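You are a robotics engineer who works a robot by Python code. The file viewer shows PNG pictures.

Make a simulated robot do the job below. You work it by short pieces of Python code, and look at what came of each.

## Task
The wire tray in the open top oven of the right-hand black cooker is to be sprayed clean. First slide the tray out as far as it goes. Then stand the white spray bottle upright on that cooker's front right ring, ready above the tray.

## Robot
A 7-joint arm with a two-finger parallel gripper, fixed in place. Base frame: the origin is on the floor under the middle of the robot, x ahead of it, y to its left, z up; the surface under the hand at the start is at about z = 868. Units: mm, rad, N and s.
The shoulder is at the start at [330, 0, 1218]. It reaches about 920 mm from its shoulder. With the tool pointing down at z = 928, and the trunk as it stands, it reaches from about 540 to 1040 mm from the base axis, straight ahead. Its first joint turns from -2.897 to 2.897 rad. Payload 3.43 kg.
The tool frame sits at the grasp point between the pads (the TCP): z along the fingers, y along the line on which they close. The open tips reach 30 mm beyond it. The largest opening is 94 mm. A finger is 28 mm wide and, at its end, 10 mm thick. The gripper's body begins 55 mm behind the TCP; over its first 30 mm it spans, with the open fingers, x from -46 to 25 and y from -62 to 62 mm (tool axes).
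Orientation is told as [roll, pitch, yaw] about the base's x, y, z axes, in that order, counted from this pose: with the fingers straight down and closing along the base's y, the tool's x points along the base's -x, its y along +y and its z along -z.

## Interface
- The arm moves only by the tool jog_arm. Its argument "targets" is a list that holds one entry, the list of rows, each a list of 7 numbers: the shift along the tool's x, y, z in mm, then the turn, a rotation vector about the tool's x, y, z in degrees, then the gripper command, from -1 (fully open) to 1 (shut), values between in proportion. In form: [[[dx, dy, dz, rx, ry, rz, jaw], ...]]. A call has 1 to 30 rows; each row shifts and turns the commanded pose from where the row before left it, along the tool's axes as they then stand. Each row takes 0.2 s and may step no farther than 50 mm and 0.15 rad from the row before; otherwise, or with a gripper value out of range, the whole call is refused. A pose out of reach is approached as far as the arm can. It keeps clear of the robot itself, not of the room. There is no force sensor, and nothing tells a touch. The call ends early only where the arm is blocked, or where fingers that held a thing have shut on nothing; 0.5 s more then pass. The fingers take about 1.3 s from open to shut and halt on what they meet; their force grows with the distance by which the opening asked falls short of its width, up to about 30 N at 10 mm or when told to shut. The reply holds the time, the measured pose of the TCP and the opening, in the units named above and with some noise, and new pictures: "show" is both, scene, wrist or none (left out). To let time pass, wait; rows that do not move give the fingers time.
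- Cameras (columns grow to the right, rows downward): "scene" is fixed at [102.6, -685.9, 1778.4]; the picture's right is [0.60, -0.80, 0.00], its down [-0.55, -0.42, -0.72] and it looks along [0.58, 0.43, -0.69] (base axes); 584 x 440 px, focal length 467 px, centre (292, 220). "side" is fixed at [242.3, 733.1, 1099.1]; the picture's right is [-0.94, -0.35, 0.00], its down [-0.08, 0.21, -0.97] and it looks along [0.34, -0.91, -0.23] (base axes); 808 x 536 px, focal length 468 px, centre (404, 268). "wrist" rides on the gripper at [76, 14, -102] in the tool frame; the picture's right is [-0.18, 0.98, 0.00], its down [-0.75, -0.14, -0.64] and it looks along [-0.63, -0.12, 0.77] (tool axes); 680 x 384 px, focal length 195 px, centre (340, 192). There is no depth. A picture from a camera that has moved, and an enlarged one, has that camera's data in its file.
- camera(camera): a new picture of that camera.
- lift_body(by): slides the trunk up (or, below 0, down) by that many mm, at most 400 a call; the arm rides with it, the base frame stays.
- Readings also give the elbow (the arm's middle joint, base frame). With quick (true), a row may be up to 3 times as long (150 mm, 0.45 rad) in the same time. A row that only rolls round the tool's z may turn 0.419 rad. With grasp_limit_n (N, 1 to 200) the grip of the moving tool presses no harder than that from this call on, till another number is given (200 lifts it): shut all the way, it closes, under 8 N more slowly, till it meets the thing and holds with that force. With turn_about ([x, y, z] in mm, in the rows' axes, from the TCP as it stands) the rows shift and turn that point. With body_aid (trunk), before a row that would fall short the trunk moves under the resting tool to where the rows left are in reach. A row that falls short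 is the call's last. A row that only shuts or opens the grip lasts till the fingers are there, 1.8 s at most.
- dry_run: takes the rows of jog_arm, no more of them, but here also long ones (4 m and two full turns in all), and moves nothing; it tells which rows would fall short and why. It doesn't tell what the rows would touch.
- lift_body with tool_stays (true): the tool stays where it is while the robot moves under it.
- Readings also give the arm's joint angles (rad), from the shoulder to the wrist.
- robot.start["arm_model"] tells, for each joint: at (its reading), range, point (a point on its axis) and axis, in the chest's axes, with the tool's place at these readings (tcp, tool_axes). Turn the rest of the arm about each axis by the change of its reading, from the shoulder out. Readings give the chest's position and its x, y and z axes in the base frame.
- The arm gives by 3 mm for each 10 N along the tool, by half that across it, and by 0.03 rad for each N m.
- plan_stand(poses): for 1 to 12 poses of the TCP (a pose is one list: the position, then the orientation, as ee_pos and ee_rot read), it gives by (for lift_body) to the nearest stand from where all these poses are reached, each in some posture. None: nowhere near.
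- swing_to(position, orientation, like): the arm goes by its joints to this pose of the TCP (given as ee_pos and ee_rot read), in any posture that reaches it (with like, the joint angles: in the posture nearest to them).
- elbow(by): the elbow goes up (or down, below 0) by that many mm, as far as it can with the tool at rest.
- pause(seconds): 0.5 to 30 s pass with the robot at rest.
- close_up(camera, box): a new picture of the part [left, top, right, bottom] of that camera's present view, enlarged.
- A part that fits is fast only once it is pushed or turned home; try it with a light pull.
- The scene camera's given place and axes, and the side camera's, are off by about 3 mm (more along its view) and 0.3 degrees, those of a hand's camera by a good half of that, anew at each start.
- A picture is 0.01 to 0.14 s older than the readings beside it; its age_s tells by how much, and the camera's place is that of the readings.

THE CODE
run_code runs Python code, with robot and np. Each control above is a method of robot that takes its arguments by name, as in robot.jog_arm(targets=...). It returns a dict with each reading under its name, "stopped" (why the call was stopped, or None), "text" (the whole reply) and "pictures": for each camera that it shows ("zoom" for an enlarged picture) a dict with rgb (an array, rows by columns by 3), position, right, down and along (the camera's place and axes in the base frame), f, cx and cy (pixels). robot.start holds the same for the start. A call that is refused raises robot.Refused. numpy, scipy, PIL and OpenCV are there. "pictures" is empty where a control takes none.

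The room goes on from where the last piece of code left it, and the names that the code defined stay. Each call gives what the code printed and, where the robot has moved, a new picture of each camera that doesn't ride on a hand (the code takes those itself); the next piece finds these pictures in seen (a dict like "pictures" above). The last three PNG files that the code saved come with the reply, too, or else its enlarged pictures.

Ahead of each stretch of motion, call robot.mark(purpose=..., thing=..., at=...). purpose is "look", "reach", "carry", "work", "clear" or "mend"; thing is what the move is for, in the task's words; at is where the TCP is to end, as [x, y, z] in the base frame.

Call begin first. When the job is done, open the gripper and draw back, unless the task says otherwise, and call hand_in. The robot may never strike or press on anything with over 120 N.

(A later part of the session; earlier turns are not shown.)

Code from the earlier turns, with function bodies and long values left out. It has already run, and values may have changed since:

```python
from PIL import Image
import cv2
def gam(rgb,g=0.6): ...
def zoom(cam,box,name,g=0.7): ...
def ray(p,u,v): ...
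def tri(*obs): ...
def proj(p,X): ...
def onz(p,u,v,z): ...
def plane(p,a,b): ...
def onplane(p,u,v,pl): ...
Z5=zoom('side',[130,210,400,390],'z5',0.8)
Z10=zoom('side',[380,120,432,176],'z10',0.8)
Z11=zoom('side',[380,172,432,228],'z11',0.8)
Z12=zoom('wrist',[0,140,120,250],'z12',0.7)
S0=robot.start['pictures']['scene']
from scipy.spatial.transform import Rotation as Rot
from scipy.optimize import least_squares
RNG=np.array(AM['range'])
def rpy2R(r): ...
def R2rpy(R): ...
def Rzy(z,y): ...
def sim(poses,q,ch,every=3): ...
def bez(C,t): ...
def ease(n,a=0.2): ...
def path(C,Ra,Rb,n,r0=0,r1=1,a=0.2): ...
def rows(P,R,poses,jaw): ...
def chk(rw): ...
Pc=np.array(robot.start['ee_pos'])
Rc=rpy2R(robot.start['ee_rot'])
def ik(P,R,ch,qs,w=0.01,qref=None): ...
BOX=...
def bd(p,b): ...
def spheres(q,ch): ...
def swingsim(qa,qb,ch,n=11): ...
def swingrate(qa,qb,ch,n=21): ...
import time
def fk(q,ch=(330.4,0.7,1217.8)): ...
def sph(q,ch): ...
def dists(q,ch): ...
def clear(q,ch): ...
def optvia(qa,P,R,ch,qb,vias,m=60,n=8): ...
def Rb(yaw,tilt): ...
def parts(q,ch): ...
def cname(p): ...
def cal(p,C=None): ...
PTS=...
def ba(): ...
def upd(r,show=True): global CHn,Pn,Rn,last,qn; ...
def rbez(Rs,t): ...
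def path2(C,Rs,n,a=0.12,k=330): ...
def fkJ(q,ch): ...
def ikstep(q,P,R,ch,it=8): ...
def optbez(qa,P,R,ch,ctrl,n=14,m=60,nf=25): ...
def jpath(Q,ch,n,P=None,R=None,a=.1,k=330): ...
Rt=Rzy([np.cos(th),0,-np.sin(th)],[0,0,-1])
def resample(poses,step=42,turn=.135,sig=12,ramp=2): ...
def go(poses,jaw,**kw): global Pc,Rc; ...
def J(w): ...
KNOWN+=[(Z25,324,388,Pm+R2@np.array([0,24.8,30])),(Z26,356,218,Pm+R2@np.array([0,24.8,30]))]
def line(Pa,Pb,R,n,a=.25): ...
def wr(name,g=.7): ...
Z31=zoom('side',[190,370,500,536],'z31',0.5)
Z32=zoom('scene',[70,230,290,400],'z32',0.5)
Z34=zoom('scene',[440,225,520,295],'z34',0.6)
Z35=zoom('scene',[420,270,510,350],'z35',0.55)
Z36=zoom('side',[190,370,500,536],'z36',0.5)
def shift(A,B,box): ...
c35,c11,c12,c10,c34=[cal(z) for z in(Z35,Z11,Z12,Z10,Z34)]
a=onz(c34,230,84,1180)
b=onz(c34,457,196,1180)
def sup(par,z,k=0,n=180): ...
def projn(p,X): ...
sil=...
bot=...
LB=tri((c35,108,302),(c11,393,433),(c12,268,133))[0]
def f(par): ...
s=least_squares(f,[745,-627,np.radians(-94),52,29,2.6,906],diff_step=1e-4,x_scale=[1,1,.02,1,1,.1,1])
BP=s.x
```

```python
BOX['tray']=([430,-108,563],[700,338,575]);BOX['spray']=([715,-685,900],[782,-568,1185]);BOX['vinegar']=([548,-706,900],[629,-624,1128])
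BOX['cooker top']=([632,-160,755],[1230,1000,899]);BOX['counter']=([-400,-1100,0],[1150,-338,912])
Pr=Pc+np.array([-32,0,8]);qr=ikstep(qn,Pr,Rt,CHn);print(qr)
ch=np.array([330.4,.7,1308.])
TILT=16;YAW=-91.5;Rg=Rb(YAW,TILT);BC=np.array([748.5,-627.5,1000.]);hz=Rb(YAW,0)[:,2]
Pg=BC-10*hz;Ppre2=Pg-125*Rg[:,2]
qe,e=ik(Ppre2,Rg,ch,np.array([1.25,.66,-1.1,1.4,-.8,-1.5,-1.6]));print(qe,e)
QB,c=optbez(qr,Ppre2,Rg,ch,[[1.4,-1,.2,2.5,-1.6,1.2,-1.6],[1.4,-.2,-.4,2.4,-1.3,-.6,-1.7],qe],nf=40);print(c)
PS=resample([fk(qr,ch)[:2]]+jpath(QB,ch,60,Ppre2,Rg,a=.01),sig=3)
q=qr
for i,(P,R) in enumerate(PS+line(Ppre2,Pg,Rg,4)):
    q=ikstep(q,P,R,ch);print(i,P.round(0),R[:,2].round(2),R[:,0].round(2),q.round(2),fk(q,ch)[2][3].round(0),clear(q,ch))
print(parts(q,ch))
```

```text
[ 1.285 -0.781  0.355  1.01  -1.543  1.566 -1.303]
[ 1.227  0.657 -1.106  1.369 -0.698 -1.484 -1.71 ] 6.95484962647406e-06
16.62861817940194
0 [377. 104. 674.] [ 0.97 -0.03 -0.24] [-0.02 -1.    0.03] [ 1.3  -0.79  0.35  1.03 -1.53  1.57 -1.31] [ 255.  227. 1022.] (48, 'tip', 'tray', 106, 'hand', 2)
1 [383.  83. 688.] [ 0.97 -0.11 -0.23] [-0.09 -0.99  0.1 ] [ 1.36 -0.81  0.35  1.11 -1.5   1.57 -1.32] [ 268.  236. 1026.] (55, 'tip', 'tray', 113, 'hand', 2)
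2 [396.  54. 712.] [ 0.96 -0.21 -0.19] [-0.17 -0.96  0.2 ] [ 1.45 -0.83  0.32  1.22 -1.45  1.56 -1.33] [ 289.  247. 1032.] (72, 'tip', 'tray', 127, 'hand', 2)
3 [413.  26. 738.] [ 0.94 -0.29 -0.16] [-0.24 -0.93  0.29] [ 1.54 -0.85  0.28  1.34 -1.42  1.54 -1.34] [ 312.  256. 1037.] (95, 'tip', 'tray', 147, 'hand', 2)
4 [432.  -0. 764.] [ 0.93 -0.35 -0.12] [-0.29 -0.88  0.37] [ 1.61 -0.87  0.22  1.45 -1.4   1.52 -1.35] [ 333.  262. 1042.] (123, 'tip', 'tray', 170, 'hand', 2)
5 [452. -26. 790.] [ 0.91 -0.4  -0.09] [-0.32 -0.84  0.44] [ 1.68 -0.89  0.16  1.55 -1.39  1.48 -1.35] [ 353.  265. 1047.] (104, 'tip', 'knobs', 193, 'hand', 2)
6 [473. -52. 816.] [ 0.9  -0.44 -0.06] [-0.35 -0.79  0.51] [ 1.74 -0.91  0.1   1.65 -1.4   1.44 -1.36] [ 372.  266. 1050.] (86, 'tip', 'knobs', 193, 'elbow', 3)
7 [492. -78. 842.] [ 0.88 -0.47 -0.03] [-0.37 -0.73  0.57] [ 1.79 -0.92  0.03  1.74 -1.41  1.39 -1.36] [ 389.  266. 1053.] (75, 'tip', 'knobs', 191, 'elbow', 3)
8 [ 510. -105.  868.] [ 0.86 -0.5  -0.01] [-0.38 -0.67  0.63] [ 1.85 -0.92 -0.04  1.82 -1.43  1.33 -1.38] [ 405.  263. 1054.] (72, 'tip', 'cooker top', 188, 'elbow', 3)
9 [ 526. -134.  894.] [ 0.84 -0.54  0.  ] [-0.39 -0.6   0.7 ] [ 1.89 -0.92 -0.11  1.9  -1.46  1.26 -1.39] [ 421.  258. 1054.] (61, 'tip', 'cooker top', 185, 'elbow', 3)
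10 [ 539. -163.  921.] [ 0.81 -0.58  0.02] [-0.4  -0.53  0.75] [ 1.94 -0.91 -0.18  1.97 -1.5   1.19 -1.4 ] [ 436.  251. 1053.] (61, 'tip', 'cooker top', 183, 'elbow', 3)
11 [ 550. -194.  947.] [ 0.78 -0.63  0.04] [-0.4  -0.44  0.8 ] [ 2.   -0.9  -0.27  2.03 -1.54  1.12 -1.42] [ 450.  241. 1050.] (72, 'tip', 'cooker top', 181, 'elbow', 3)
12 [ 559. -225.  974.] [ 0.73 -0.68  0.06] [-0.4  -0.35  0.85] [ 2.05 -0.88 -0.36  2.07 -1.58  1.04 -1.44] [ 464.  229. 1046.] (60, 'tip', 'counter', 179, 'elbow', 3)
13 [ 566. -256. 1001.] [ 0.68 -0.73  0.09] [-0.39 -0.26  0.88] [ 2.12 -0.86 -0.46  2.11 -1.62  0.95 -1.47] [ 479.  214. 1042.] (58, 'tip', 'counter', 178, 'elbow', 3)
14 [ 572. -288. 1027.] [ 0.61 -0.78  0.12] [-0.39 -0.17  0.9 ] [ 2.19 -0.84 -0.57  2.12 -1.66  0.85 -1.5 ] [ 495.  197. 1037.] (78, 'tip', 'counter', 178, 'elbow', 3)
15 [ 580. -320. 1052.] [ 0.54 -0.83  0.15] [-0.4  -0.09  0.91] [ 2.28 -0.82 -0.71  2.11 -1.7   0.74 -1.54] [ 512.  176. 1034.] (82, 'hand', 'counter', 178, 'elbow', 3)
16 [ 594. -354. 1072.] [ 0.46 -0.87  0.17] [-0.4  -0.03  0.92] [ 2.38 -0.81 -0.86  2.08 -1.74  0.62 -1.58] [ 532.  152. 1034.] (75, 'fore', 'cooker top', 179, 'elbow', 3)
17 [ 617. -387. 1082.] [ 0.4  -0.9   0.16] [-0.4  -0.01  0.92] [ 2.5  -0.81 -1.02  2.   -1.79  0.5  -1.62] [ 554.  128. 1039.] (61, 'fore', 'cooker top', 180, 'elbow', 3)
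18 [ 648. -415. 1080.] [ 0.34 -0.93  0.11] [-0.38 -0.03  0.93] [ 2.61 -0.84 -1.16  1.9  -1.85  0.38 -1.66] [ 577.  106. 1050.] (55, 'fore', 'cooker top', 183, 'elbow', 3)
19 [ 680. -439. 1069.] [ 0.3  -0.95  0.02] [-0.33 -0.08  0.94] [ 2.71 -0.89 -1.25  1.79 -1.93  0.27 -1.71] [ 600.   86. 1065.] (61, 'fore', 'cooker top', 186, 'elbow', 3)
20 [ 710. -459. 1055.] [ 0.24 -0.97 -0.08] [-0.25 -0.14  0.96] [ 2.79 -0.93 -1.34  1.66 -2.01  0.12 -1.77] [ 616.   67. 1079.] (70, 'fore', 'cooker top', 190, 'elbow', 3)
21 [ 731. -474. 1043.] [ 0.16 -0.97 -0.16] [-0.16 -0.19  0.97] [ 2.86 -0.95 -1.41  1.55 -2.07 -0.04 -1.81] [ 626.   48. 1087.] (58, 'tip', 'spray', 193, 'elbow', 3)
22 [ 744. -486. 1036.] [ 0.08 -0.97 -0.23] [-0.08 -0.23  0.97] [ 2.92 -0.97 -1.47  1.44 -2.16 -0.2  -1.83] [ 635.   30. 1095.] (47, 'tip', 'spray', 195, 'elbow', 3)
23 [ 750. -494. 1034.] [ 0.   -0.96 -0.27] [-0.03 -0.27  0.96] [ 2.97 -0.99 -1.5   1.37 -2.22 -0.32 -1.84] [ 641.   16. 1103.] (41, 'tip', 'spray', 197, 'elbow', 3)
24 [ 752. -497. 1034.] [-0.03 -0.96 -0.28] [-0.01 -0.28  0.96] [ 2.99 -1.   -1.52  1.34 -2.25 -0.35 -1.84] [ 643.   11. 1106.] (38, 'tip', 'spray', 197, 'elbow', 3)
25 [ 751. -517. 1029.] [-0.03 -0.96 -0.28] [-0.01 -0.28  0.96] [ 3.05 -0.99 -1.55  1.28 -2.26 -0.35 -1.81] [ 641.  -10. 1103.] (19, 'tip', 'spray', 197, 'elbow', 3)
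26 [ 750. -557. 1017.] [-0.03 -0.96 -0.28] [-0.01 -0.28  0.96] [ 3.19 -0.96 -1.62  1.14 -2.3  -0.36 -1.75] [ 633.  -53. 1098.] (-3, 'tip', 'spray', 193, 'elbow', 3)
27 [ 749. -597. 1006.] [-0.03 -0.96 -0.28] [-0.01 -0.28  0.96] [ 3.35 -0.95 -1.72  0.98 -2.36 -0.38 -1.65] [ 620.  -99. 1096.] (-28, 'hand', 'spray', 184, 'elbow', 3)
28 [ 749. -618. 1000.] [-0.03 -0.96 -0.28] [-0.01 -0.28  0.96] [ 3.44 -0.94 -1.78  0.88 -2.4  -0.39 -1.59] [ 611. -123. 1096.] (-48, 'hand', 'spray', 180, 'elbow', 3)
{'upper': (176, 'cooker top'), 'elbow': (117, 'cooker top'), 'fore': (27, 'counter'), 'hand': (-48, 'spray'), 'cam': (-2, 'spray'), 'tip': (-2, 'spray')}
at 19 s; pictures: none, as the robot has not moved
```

```python
def optbez2(qa,P,R,ch,ctrl,qe,n=16,m=55,nf=40,we=1.5):
    def f(x):
        Q=[qa]+list(x.reshape(-1,7));r=[];pp,Rp,_=fk(qa,ch);q=qa
        for t in np.linspace(0,1,n+1)[1:]:
            qb=bez(Q,t);p,Rc_,_=fk(qb,ch);q2=ikstep(q,p,Rc_,ch,2);D2,E2,_,_=dists(q2,ch)
            r+=[np.linalg.norm(np.maximum(0,m-D2))/10,np.linalg.norm(np.maximum(0,55-E2))/15,*((p-pp)/60),*((q2-q)*1.5),*(2*Rot.from_matrix(Rp.T@Rc_).as_rotvec()),*((q2-qb)*.5)]
            r+=list(8*np.maximum(0,np.maximum(RNG[:,0]+.15-q2,q2-RNG[:,1]+.15)))
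            pp,Rp,q=p,Rc_,q2
        return np.array(r+list((P-p)/2)+list(100*Rot.from_matrix(R@Rc_.T).as_rotvec())+list(we*(q-qe)))
    s=least_squares(f,np.ravel(ctrl),max_nfev=nf);return [qa]+list(s.x.reshape(-1,7)),s.cost
CAND=[];t0=time.time()
qe2,_=ik(Ppre2,Rg,ch,np.array([.3,.5,.4,1.6,1.9,1,.9]));qe3,_=ik(Ppre2,Rg,ch,np.array([.8,.5,-.4,1.3,-1.1,-1.2,-1.7]))
for ctrl,qq in (([[1.2,-1,.1,2.3,-1.5,1.4,-1.5],[1.1,0,-.3,2.6,-1.3,0,-1.7],qe3],qe3),([[1.2,-.6,.1,1.8,-1.5,1.6,-1.5],[1.1,0.1,-.3,2.6,-1.3,.5,-1.7],qe3],qe3),([[1,-1.1,.1,2.4,-1.3,.5,-1.5],[.8,-.5,0,2.6,-1.2,-1,-1.7],qe3],qe3),([[1.2,-1,.1,2.3,-1.5,1.4,-1.5],[1.3,0,-.6,2.6,-1.,-.5,-1.7],qe],qe),([[.9,-1.1,.2,2.4,-1,.8,-1.2],[.5,-.5,.2,2.7,1.2,.6,0.5],qe2],qe2)):
    QB,c=optbez2(qr,Ppre2,Rg,ch,ctrl,qq)
    PS=resample([fk(qr,ch)[:2]]+jpath(QB,ch,60,Ppre2,Rg,a=.01),sig=3);q=qr;cl=[];qs=[]
    for P,R in PS:q=ikstep(q,P,R,ch);cl.append(clear(q,ch));qs.append(q)
    CAND.append(PS);print(round(c,1),len(PS),np.linalg.norm(np.diff([p for p,_ in PS],axis=0),axis=1).sum().round(),q.round(2),min(cl[:-4]),np.abs(np.diff(qs,axis=0)).max().round(2))
print(time.time()-t0)
```

```text
13.8 28 882.0 [ 1.09  0.53 -0.57  1.67 -3.94  1.4   0.94] (48, 'tip', 'tray', 107, 'hand', 2) 1.61
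13.1 27 862.0 [ 1.24  0.67 -1.14  1.37 -0.68 -1.5  -1.7 ] (48, 'tip', 'tray', 106, 'hand', 2) 0.46
28.6 24 876.0 [ 3.01 -0.9  -1.68  1.31 -1.99 -0.47 -1.97] (47, 'tip', 'counter', 185, 'elbow', 3) 0.21
27.8 23 867.0 [ 3.01 -0.91 -1.67  1.31 -2.   -0.47 -1.97] (50, 'tip', 'cooker top', 188, 'elbow', 3) 0.21
21.9 40 954.0 [ 1.24  0.63 -0.83  1.65  2.44  1.49  1.04] (49, 'tip', 'tray', 105, 'hand', 2) 0.19
46.60428595542908
at 19 s; pictures: none, as the robot has not moved
```

```python
PS=CAND[1];q=qr
for i,(P,R) in enumerate(PS+line(Ppre2,Pg,Rg,4)):
    q=ikstep(q,P,R,ch);print(i,P.round(0),R[:,2].round(2),q.round(2),fk(q,ch)[2][3].round(0),clear(q,ch))
print(parts(q,ch))
robot.mark(purpose='clear',thing='wire tray',at=(Pr+[0,0,90]).tolist())
r=go([(Pc,Rt)]+line(Pc,Pr,Rt,3),J(40))
upd(robot.lift_body(by=90));Pc=Pc+[0,0,90]
print(robot.dry_run(targets=[rows(Pc,Rc,PS+[(Pg,Rg)],-1)])['text'])
Z37=zoom('side',[190,370,500,536],'z37',0.5);print('tray shift px',shift(Z31,Z37,(490,205,560,270)))
```

```text
0 [378. 102. 675.] [ 0.97  0.   -0.22] [ 1.28 -0.78  0.35  1.03 -1.54  1.58 -1.3 ] [ 251.  222. 1019.] (48, 'tip', 'tray', 106, 'hand', 2)
1 [384.  78. 693.] [ 0.99  0.02 -0.17] [ 1.27 -0.77  0.35  1.09 -1.52  1.63 -1.28] [ 249.  218. 1017.] (57, 'tip', 'tray', 110, 'hand', 2)
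2 [396.  48. 718.] [ 0.99  0.05 -0.1 ] [ 1.26 -0.75  0.33  1.18 -1.5   1.68 -1.26] [ 249.  213. 1013.] (76, 'tip', 'tray', 120, 'hand', 2)
3 [409.  19. 743.] [ 1.    0.08 -0.04] [ 1.25 -0.73  0.32  1.27 -1.48  1.71 -1.25] [ 250.  207. 1008.] (101, 'tip', 'tray', 133, 'hand', 2)
4 [425.  -8. 769.] [ 0.99  0.12 -0.01] [ 1.25 -0.71  0.3   1.37 -1.47  1.73 -1.24] [ 252.  201. 1004.] (129, 'tip', 'tray', 150, 'hand', 2)
5 [445. -34. 794.] [0.99 0.14 0.01] [ 1.26 -0.69  0.27  1.47 -1.47  1.72 -1.24] [257. 195. 998.] (123, 'tip', 'knobs', 170, 'hand', 2)
6 [466. -59. 818.] [0.99 0.15 0.02] [ 1.28 -0.66  0.23  1.56 -1.47  1.7  -1.24] [264. 188. 993.] (97, 'tip', 'knobs', 179, 'elbow', 2)
7 [488. -84. 841.] [0.99 0.14 0.02] [ 1.3  -0.63  0.19  1.64 -1.47  1.65 -1.25] [273. 182. 988.] (74, 'tip', 'knobs', 186, 'elbow', 2)
8 [ 511. -109.  864.] [0.99 0.1  0.02] [ 1.33 -0.61  0.13  1.71 -1.48  1.59 -1.26] [282. 175. 983.] (59, 'tip', 'knobs', 194, 'elbow', 2)
9 [ 533. -135.  887.] [1.   0.05 0.02] [ 1.36 -0.58  0.08  1.78 -1.48  1.51 -1.28] [292. 169. 978.] (62, 'tip', 'cooker top', 201, 'elbow', 3)
10 [ 553. -161.  910.] [ 1.   -0.01  0.03] [ 1.4  -0.55  0.01  1.83 -1.48  1.42 -1.3 ] [302. 161. 973.] (55, 'tip', 'cooker top', 203, 'elbow', 3)
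11 [ 572. -188.  935.] [ 0.99 -0.09  0.05] [ 1.44 -0.52 -0.06  1.88 -1.49  1.31 -1.32] [312. 153. 968.] (54, 'tip', 'cooker top', 205, 'elbow', 3)
12 [ 588. -216.  959.] [ 0.98 -0.18  0.08] [ 1.47 -0.49 -0.13  1.92 -1.49  1.19 -1.35] [321. 144. 964.] (61, 'tip', 'counter', 206, 'elbow', 3)
13 [ 602. -244.  985.] [ 0.95 -0.27  0.12] [ 1.51 -0.46 -0.21  1.94 -1.48  1.05 -1.38] [330. 133. 960.] (54, 'tip', 'counter', 208, 'elbow', 3)
14 [ 614. -274. 1010.] [ 0.91 -0.37  0.16] [ 1.55 -0.42 -0.3   1.96 -1.48  0.9  -1.41] [339. 120. 955.] (57, 'hand', 'counter', 210, 'elbow', 3)
15 [ 623. -303. 1033.] [ 0.86 -0.48  0.19] [ 1.58 -0.38 -0.39  1.97 -1.47  0.73 -1.44] [346. 106. 951.] (59, 'hand', 'counter', 212, 'elbow', 3)
16 [ 630. -333. 1052.] [ 0.79 -0.58  0.22] [ 1.62 -0.33 -0.49  1.97 -1.46  0.54 -1.47] [352.  88. 947.] (65, 'hand', 'counter', 215, 'elbow', 3)
17 [ 637. -362. 1067.] [ 0.7  -0.67  0.23] [ 1.65 -0.27 -0.59  1.95 -1.46  0.33 -1.48] [356.  66. 942.] (67, 'fore', 'counter', 219, 'elbow', 3)
18 [ 646. -391. 1075.] [ 0.61 -0.76  0.21] [ 1.65 -0.18 -0.67  1.92 -1.55  0.11 -1.38] [356.  36. 938.] (57, 'fore', 'counter', 223, 'elbow', 3)
19 [ 657. -417. 1075.] [ 0.51 -0.84  0.17] [ 1.97 -0.12 -1.13  1.88 -1.15 -0.17 -1.82] [372.  13. 938.] (62, 'fore', 'cooker top', 223, 'elbow', 3)
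20 [ 672. -440. 1069.] [ 0.42 -0.9   0.1 ] [ 2.06  0.13 -1.43  1.81 -1.2  -0.55 -1.59] [338. -64. 941.] (60, 'fore', 'counter', 220, 'elbow', 3)
21 [ 688. -458. 1059.] [ 0.34 -0.94  0.01] [ 1.83  0.32 -1.4   1.74 -1.08 -0.87 -1.56] [ 334. -129.  959.] (58, 'fore', 'counter', 208, 'elbow', 3)
22 [ 706. -473. 1048.] [ 0.25 -0.96 -0.07] [ 1.64  0.42 -1.31  1.66 -0.97 -1.07 -1.59] [ 355. -163.  974.] (59, 'fore', 'counter', 202, 'elbow', 3)
23 [ 722. -483. 1040.] [ 0.17 -0.97 -0.15] [ 1.49  0.51 -1.25  1.57 -0.86 -1.23 -1.62] [ 381. -187.  990.] (53, 'tip', 'spray', 197, 'elbow', 3)
24 [ 738. -491. 1035.] [ 0.07 -0.97 -0.22] [ 1.36  0.59 -1.19  1.48 -0.77 -1.37 -1.66] [ 410. -205. 1008.] (44, 'tip', 'spray', 189, 'elbow', 3)
25 [ 748. -496. 1034.] [ 0.   -0.96 -0.26] [ 1.27  0.65 -1.15  1.4  -0.7  -1.47 -1.69] [ 433. -215. 1022.] (39, 'tip', 'spray', 184, 'elbow', 3)
26 [ 752. -497. 1034.] [-0.03 -0.96 -0.28] [ 1.24  0.67 -1.14  1.37 -0.68 -1.5  -1.7 ] [ 441. -218. 1027.] (38, 'tip', 'spray', 183, 'elbow', 3)
27 [ 751. -517. 1029.] [-0.03 -0.96 -0.28] [ 1.24  0.69 -1.13  1.31 -0.66 -1.45 -1.67] [ 442. -224. 1033.] (19, 'tip', 'spray', 182, 'elbow', 3)
28 [ 750. -557. 1017.] [-0.03 -0.96 -0.28] [ 1.24  0.74 -1.12  1.18 -0.63 -1.34 -1.62] [ 447. -237. 1046.] (-3, 'tip', 'spray', 181, 'elbow', 3)
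29 [ 749. -597. 1006.] [-0.03 -0.96 -0.28] [ 1.22  0.8  -1.12  1.01 -0.6  -1.23 -1.56] [ 457. -249. 1063.] (-28, 'hand', 'spray', 179, 'elbow', 3)
30 [ 749. -618. 1000.] [-0.03 -0.96 -0.28] [ 1.2   0.84 -1.12  0.91 -0.59 -1.17 -1.52] [ 465. -255. 1072.] (-48, 'hand', 'spray', 178, 'elbow', 3)
{'upper': (169, 'counter'), 'elbow': (99, 'counter'), 'fore': (28, 'counter'), 'hand': (-48, 'spray'), 'cam': (-2, 'spray'), 'tip': (-2, 'spray')}
t 20.7 P [373.8 109.9 579.8] z [ 0.97  -0.002 -0.243] y [-0.243  0.    -0.97 ] w 40.1 
 q [ 1.274 -0.791  0.347  1.021 -1.525  1.555 -1.299] elbow [248.9, 226.1, 930.3] chest [ 331.    -0.3 1216.9] stopped None (-6, 'tip', 'door', 104, 'hand', 2)
 err [-0.6 -0.6 -0.3] [ 0.     0.001 -0.002]
t 22.4 P [374.9 109.6 669.8] z [ 0.97   0.    -0.243] y [-0.243 -0.    -0.97 ] w 40.1 
 q [ 1.283 -0.785  0.354  1.018 -1.539  1.564 -1.3  ] elbow [255.6, 224.0, 1022.1] chest [ 329.6    0.8 1306.6] stopped None (47, 'tip', 'tray', 103, 'hand', 2)
every row is in reach
z37 (536, 808, 3) 1219.1 557.8 -162.5
tray shift px (0, 0, 1.0)
at 22 s; pictures: scene, side, z37.png
```

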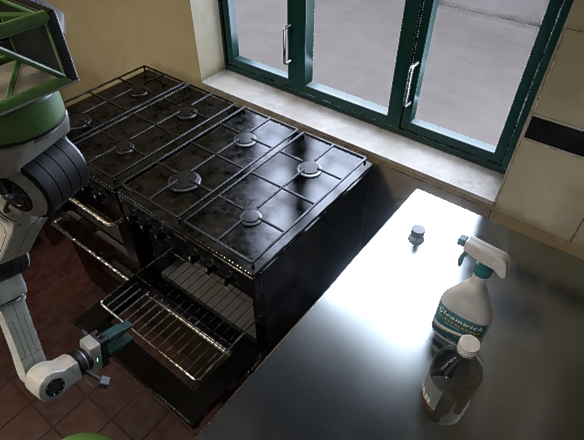

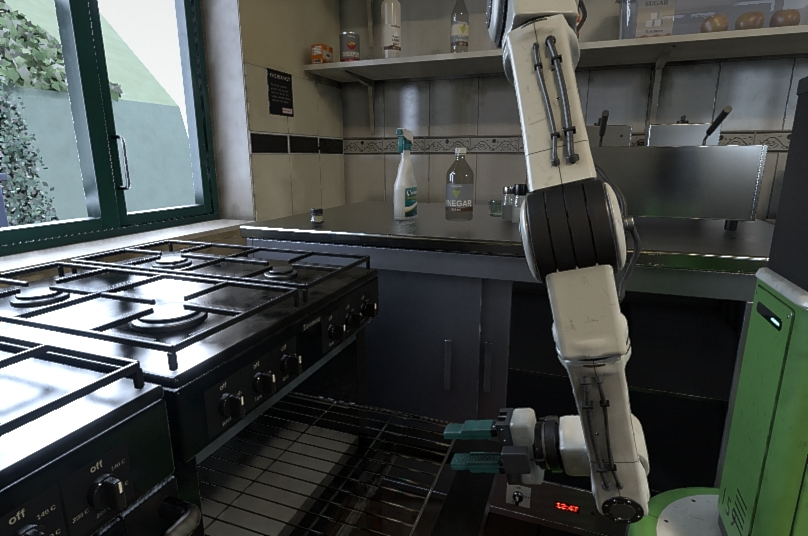

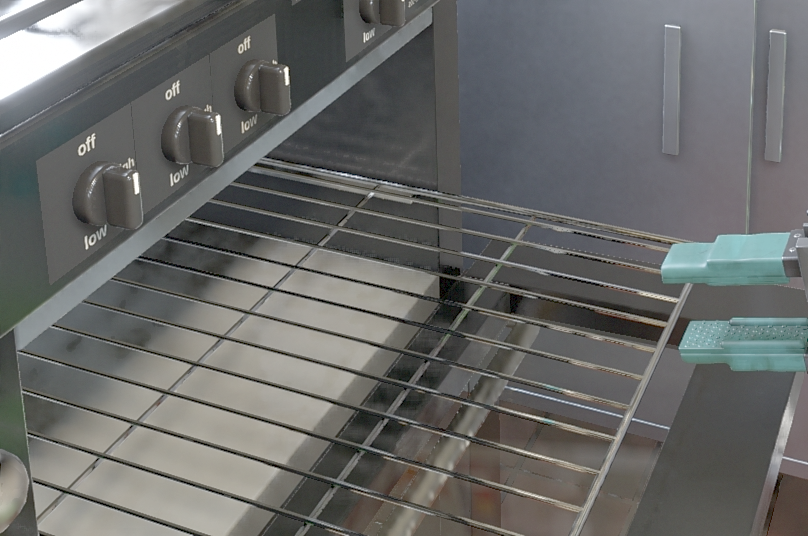

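```python
robot.mark(purpose='reach',thing='white spray bottle',at=Pg.tolist())
r=go(PS[:16],[J(40)]*3+[-1]*13)
qe4,e=ik(Ppre2,Rg,CHn,np.array([1.3,.68,-1.2,1.37,-.65,-1.5,-1.7]));print(qe4)
swingsim(qn,qe4,CHn)
print(robot.dry_run(targets=[rows(Pc,Rc,PS[16:]+[(Pg,Rg)],-1)])['text'])
W4=wr('w4')
```

```text
t 25.9 P [ 622.2 -303.5 1035.5] z [ 0.858 -0.474  0.198] y [-0.417 -0.868 -0.272] w 93.8 
 q [ 1.555 -0.377 -0.374  1.981 -1.468  0.717 -1.435] elbow [344.0, 105.4, 945.4] chest [ 330.1    0.  1307.4] stopped None (61, 'hand', 'counter', 212, 'elbow', 3)
 err [-0.5 -0.2  3. ] [-0.001 -0.003  0.003]
[ 1.263  0.692 -1.191  1.379 -0.648 -1.517 -1.676]
0.0 [ 623. -303. 1035.] dev 0.0 z [ 0.86 -0.47  0.2 ] elb [342. 104. 950.] wr [ 447. -206.  994.] (61, 'hand', 'counter', 212, 'elbow', 3)
0.1 [ 641. -343. 1048.] dev 15.0 z [ 0.8  -0.56  0.23] elb [343.  67. 941.] wr [ 478. -229. 1000.] (56, 'hand', 'counter', 219, 'elbow', 3)
0.2 [ 661. -379. 1056.] dev 24.0 z [ 0.73 -0.64  0.23] elb [347.  30. 936.] wr [ 511. -248. 1008.] (47, 'fore', 'counter', 224, 'elbow', 3)
0.3 [ 683. -409. 1059.] dev 26.0 z [ 0.68 -0.71  0.2 ] elb [353.  -7. 936.] wr [ 545. -263. 1018.] (40, 'fore', 'counter', 225, 'elbow', 3)
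0.4 [ 706. -434. 1056.] dev 22.0 z [ 0.62 -0.77  0.14] elb [360. -44. 939.] wr [ 579. -275. 1028.] (38, 'fore', 'counter', 222, 'elbow', 3)
0.5 [ 727. -453. 1050.] dev 16.0 z [ 0.56 -0.83  0.05] elb [370. -79. 946.] wr [ 612. -284. 1039.] (41, 'fore', 'counter', 215, 'elbow', 3)
0.6 [ 745. -468. 1042.] dev 13.0 z [ 0.49 -0.87 -0.04] elb [ 381. -113.  956.] wr [ 645. -290. 1050.] (45, 'tip', 'spray', 208, 'elbow', 3)
0.7 [ 758. -479. 1033.] dev 15.0 z [ 0.4  -0.91 -0.13] elb [ 394. -145.  970.] wr [ 676. -293. 1060.] (38, 'tip', 'spray', 200, 'elbow', 3)
0.8 [ 763. -487. 1028.] dev 17.0 z [ 0.28 -0.94 -0.21] elb [ 408. -174.  987.] wr [ 705. -296. 1071.] (34, 'tip', 'spray', 194, 'elbow', 3)
0.9 [ 761. -494. 1027.] dev 12.0 z [ 0.14 -0.95 -0.26] elb [ 422. -201. 1008.] wr [ 732. -298. 1081.] (34, 'tip', 'spray', 188, 'elbow', 3)
1.0 [ 752. -497. 1034.] dev 0.0 z [-0.03 -0.96 -0.28] elb [ 438. -225. 1031.] wr [ 757. -300. 1091.] (38, 'tip', 'spray', 183, 'elbow', 3)
every row is in reach
at 26 s; pictures: scene, side, w4.png
```

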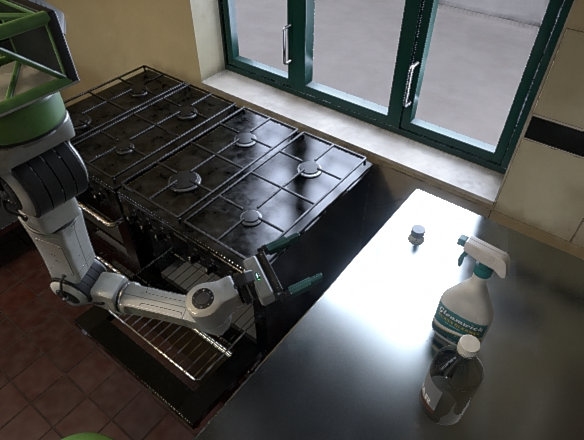

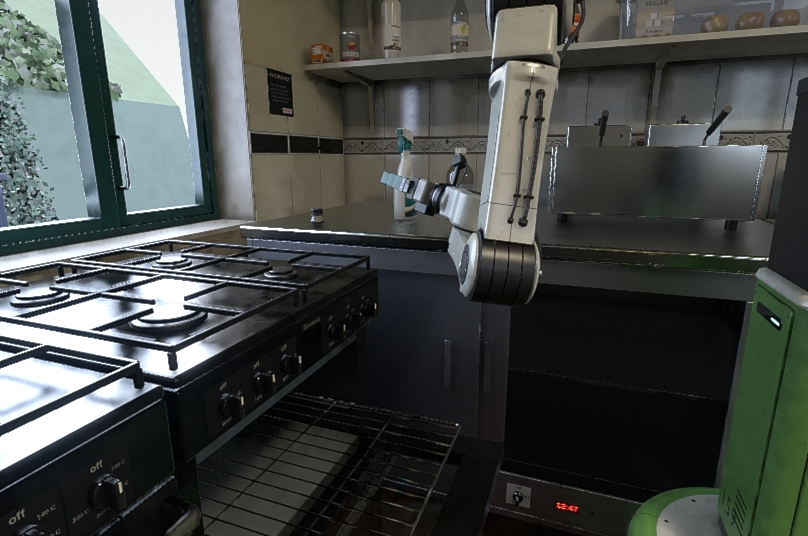

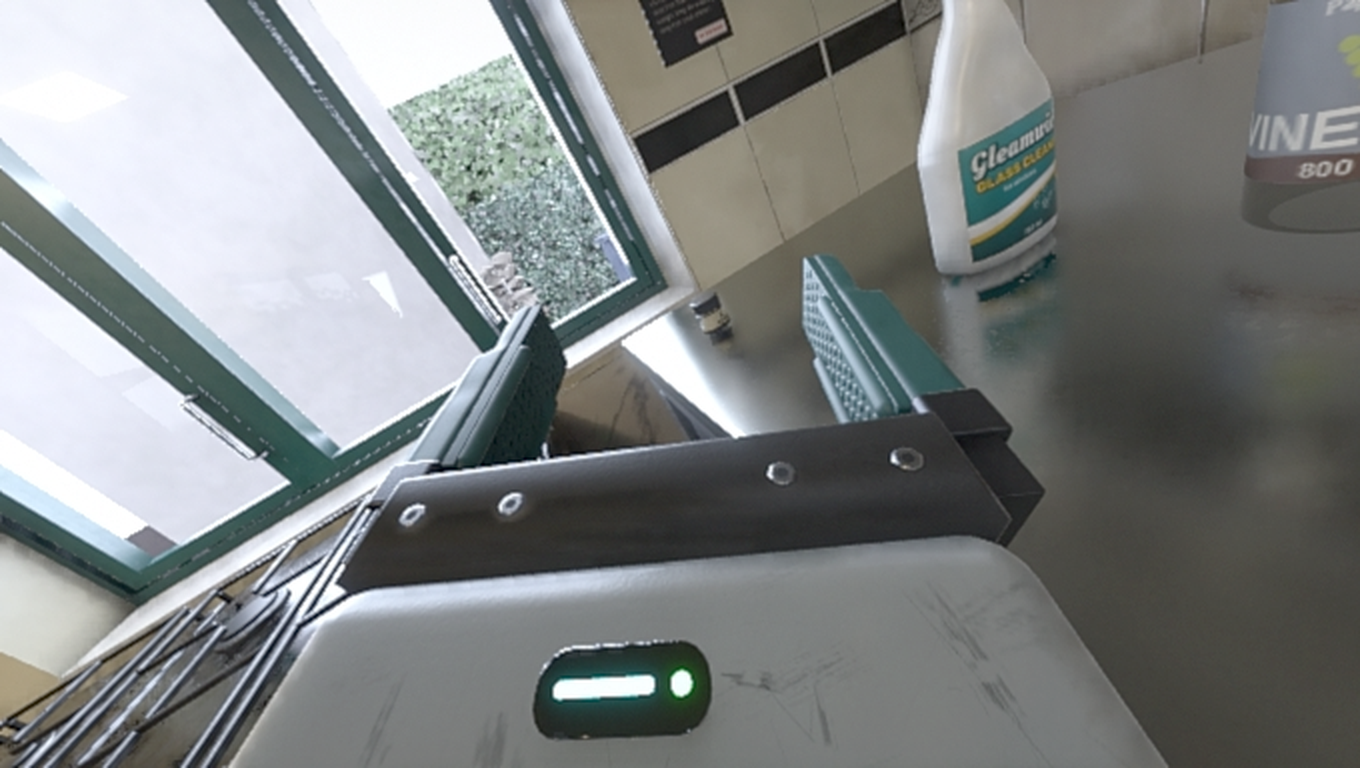

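```python
Z38=zoom('wrist',[420,0,570,150],'z38',0.8)
try:
    r=robot.swing_to(position=Ppre2.tolist(),orientation=R2rpy(Rg).tolist(),like=qe4.tolist());upd(r);Pc,Rc=Ppre2,Rg
    print((Pn-Pc).round(1),Rot.from_matrix(Rn@Rc.T).as_rotvec())
    W5=wr('w5',.8)
except robot.Refused as e:print('refused',e)
```

```text
z38 (384, 680, 3) 499.0 -56.8 491.5
t 29.5 P [ 752.9 -496.7 1035. ] z [-0.021 -0.961 -0.277] y [-1.     0.022 -0.001] w 93.8 
 q [ 1.248  0.677 -1.157  1.377 -0.67  -1.503 -1.691] elbow [439.7, -223.0, 1029.4] chest [ 330.1   -0.2 1307.6] stopped None (38, 'tip', 'spray', 183, 'elbow', 3)
[1.  0.7 0.5] [ 0.002 -0.001  0.004]
at 30 s; pictures: scene, side, z38.png, w5.png
```

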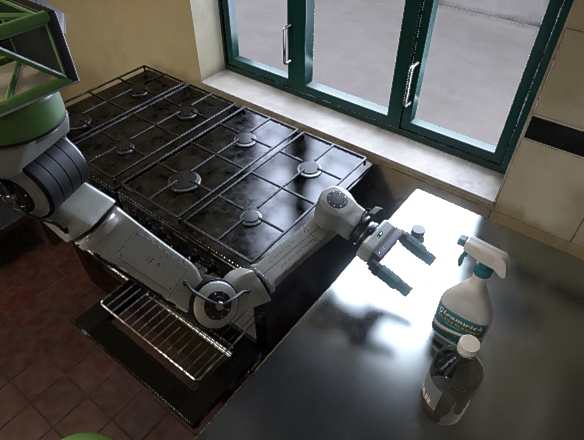

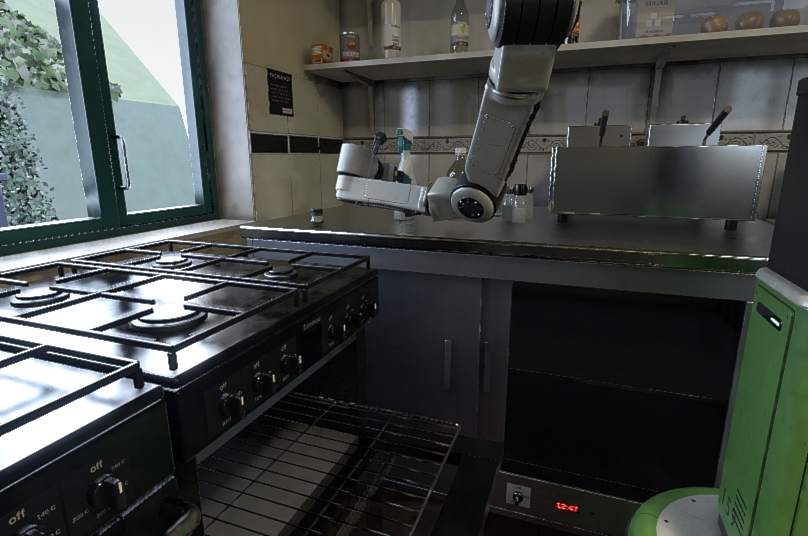

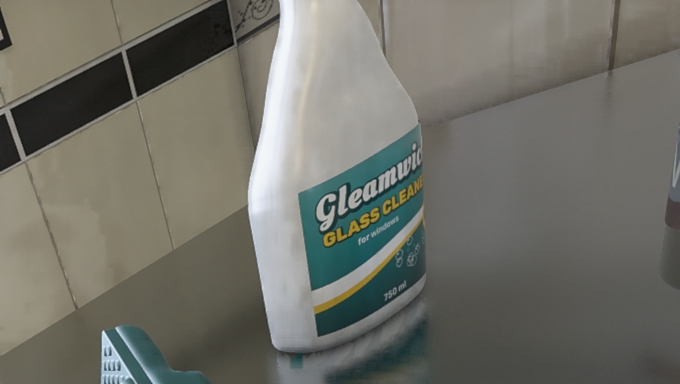

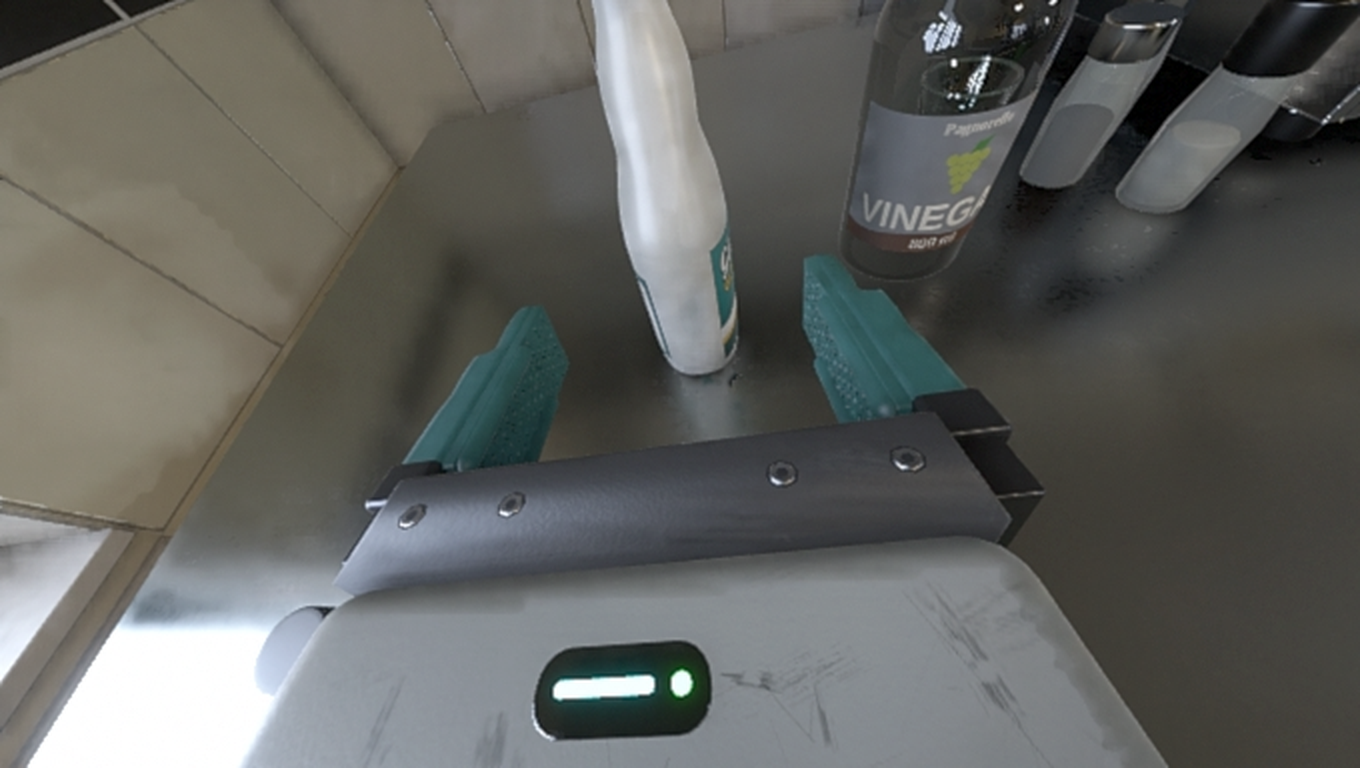

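```python
Z39=zoom('wrist',[270,95,410,200],'z39',0.9)
Z40=zoom('scene',[355,220,450,305],'z40',0.7)
P5,R5=(Pn+Pc)/2,Rn.copy()
Image.fromarray(Z39['rgb']).resize((1360,768),Image.LANCZOS).save('z39.png')
Image.fromarray(Z38['rgb'][100:384,200:480]).resize((840,852),Image.LANCZOS).save('z38b.png')
for Z in(Z39,Z40):print([proj(cal(Z),P5+R5@np.array([x,s*46.9,30])).round(1) for s in(-1,1) for x in(12,-12)])
```

```text
z39 (384, 680, 3) 712.8 340.0 354.7
z40 (440, 584, 3) 2415.5 -280.0 0.0
[array([ 95.7, 217. ]), array([137.6, 308.7]), array([554.7, 136.2]), array([554.1, 242.4])]
[array([462.9, 210.1]), array([436.3, 239.4]), array([352.5, 355.3]), array([326.6, 383.4])]
at 30 s; pictures: z40.png, z39.png, z38b.png
```

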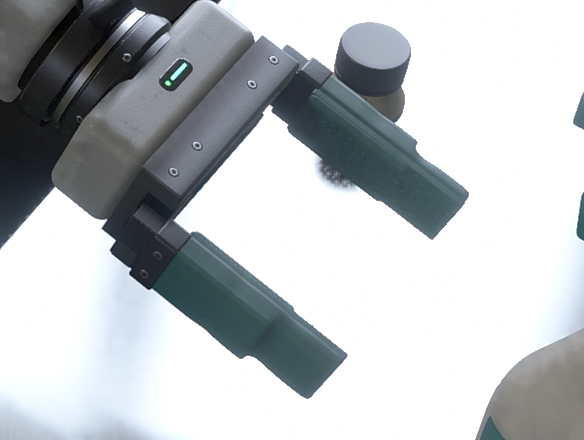

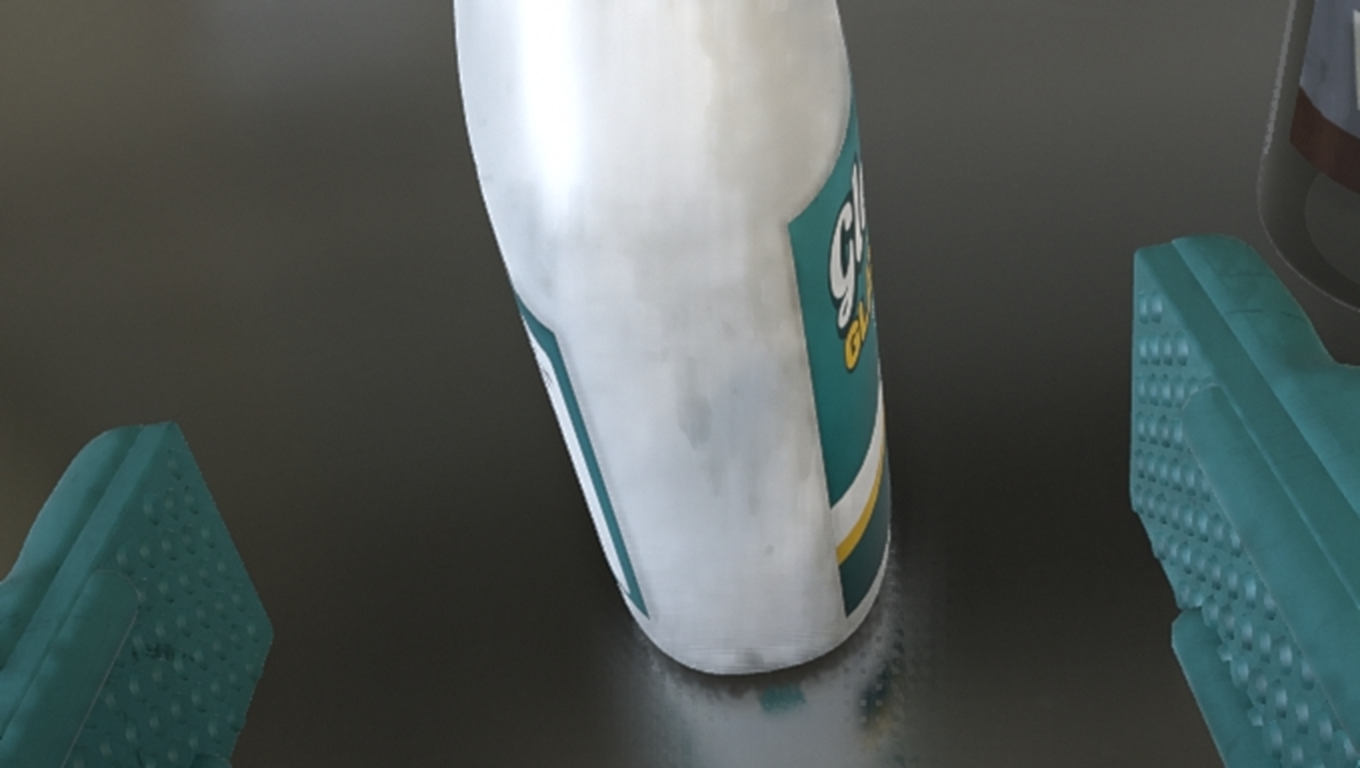

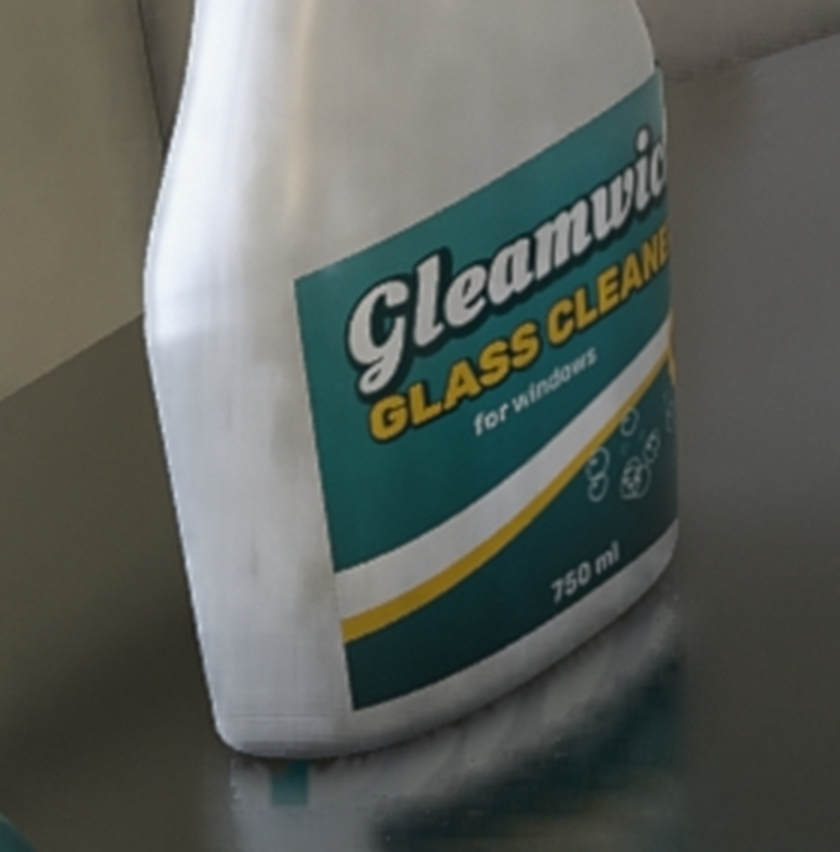

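```python
PTS['pTL']=[(Z35,160,166),(Z11,392,153),(Z39,394.5,112),(Z38,298.3,193)]
PTS['pBL']=[(Z35,108,302),(Z11,393,433),(Z39,423,309),(Z38,318,336.7)]
PTS['kc']=[(W4,311,171.5),(S0,417,189),(Z5,333,47)]
Pw5=Z39['position']-R5@np.array([76,14,-102.])
KNOWN+=[(Z40,432,239,P5+R5@np.array([-13,-47.5,30])),(Z40,347,355,P5+R5@np.array([13,47.5,30]))]
CAL,XP,c=ba();print(c,CAL[:,:3],np.degrees(CAL[:,3:]))
for n in ('pf','pb','pr','pl','cap','pTL','pBL','kc','nozzle'):print(n,XP[n].round(1))
print(Pw5,P5,[proj(cal(Z39),Pw5+R5@np.array([x,s*47.5,30])).round(1) for s in(-1,1) for x in(13,-13)],'obs (87,211),(137,316),(568,125),(565,250)')
c35,c11,c38,c39,c10,c34=[cal(z) for z in(Z35,Z11,Z38,Z39,Z10,Z34)]
sil=[(c35,108,296),(c35,128,239),(c35,150,177),(c35,384,402),(c35,420,335),(c35,441,293),(c11,290,430),(c11,289,300),(c11,288,170),(c11,509,420),(c11,510,300),(c11,509,160),
 (c39,257,145),(c39,305,282),(c39,437,140),(c39,444,250),(c38,200+157/3,100+420/3),(c38,200+209/3,100+690/3),(c38,200+669/3,100+200/3),(c38,200+678/3,100+500/3)]
bot=[(c35,112,327),(c35,130,350),(c35,160,373),(c35,200,397),(c11,340,467),(c11,400,468),(c11,450,463),(c11,485,453),(c39,340,331),(c39,365,337),(c39,400,333),(c39,422,320),(c38,200+260/3,100+757/3),(c38,200+350/3,100+756/3),(c38,200+480/3,100+707/3),(c38,200+620/3,100+622/3)]
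LB=XP['pBL']
s=least_squares(f,[748,-627,np.radians(-92),52,29,2.6,911],diff_step=1e-4,x_scale=[1,1,.02,1,1,.1,1]);BP=s.x;print(BP,np.degrees(BP[2]),np.round(s.fun,1))
print('neck',tri((c35,372,55),(c10,400,360)))
print('back label corner',onz(c39,325,309,LB[2]),onz(c39,423,309,LB[2]))
```

```text
11.820337235639911 [[ 0.203 -0.105  0.644]
 [-2.647  0.397 -0.885]
 [ 0.973  1.155  2.724]] [[ 0.1   -0.337 -0.181]
 [-0.162 -0.118  0.087]
 [-0.101  0.089 -0.016]]
pf [756.7 -18.9 897.5]
pb [813.7 -18.4 897.7]
pr [785.3 -48.  897.5]
pl [785.4   9.9 897.6]
cap [785.4 -19.1 885.2]
pTL [ 733.7 -580.2 1010. ]
pBL [ 733.2 -579.4  923. ]
kc [1143.5 -343.7  908.5]
nozzle [ 748.6 -571.4 1168.8]
[ 751.345 -496.737 1035.03 ] [ 752.404 -497.043 1034.727] [array([ 94.6, 210.5]), array([140.5, 311.5]), array([569.6, 126.6]), array([567.3, 244.1])] obs (87,211),(137,316),(568,125),(565,250)
[ 748.981 -628.929   -1.565   52.545   28.857    2.881  911.136] -89.68405327783869 [ 0.4  0.1 -0.  -0.2  0.2 -0.1  0.5  0.4  0.4  0.   0.2 -0.4 -0.5 -0.4  0.4 -0.5 -0.2  0.3  0.3 -0.1  0.6  0.1 -0.2 -0.3 -0.4 -0.4  0.3  0.4  0.5
  0.1  0.5 -0.2 -0.2 -0.1 -0.2  1.   0.1]
neck (array([ 749. , -629.4, 1097.2]), array([0.2, 0.2]))
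back label corner [ 769.6 -587.3  923. ] [ 733.4 -579.5  923. ]
at 30 s; pictures: none, as the robot has not moved
```

```python
YAW=-90.;Rg=Rb(YAW,TILT);BC=np.array([749.3,-629,998.]);Pg=BC-10*Rb(YAW,0)[:,2]
robot.mark(purpose='reach',thing='white spray bottle',at=Pg.tolist())
Pc=(Pc+Pn)/2
ps=path([Pc,Pg-60*Rg[:,2],Pg],Rc,Rg,8,r1=.6,a=.3)
d=robot.dry_run(targets=[rows(Pc,Rc,ps,-1)])['text'];print(d)
if d.startswith('every'):
    r=go(ps,-1)
    W6=wr('w6',.8)
    if r['stopped'] is None and np.linalg.norm(Pn-Pg)<3.5:
        r=go([(Pg,Rg)],1)
        W7=wr('w7',.8)
    Z41=zoom('scene',[400,225,530,365],'z41',0.6)
```

```text
every row is in reach
t 31.6 P [ 748.8 -618.8  997.5] z [-0.001 -0.961 -0.276] y [-1.     0.001  0.   ] w 93.8 
 q [ 1.216  0.831 -1.122  0.923 -0.593 -1.147 -1.527] elbow [461.3, -253.3, 1068.5] chest [ 330.1   -0.2 1307.6] stopped None (-50, 'hand', 'spray', 179, 'elbow', 3)
 err [-0.5  0.2 -0.5] [ 0.001 -0.    -0.001]
t 33.2 P [ 749.2 -618.7  998. ] z [ 0.002 -0.961 -0.275] y [-1.    -0.001 -0.002] w 59.7 
 q [ 1.218  0.829 -1.122  0.927 -0.593 -1.143 -1.529] elbow [460.6, -255.1, 1068.9] chest [ 330.2   -0.2 1307.6] stopped None (-50, 'hand', 'spray', 179, 'elbow', 3)
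 err [-0.1  0.3  0. ] [-0.    -0.002  0.001]
z41 (440, 584, 3) 1466.6 -251.7 -15.7
at 33 s; pictures: scene, side, w6.png, w7.png, z41.png
```

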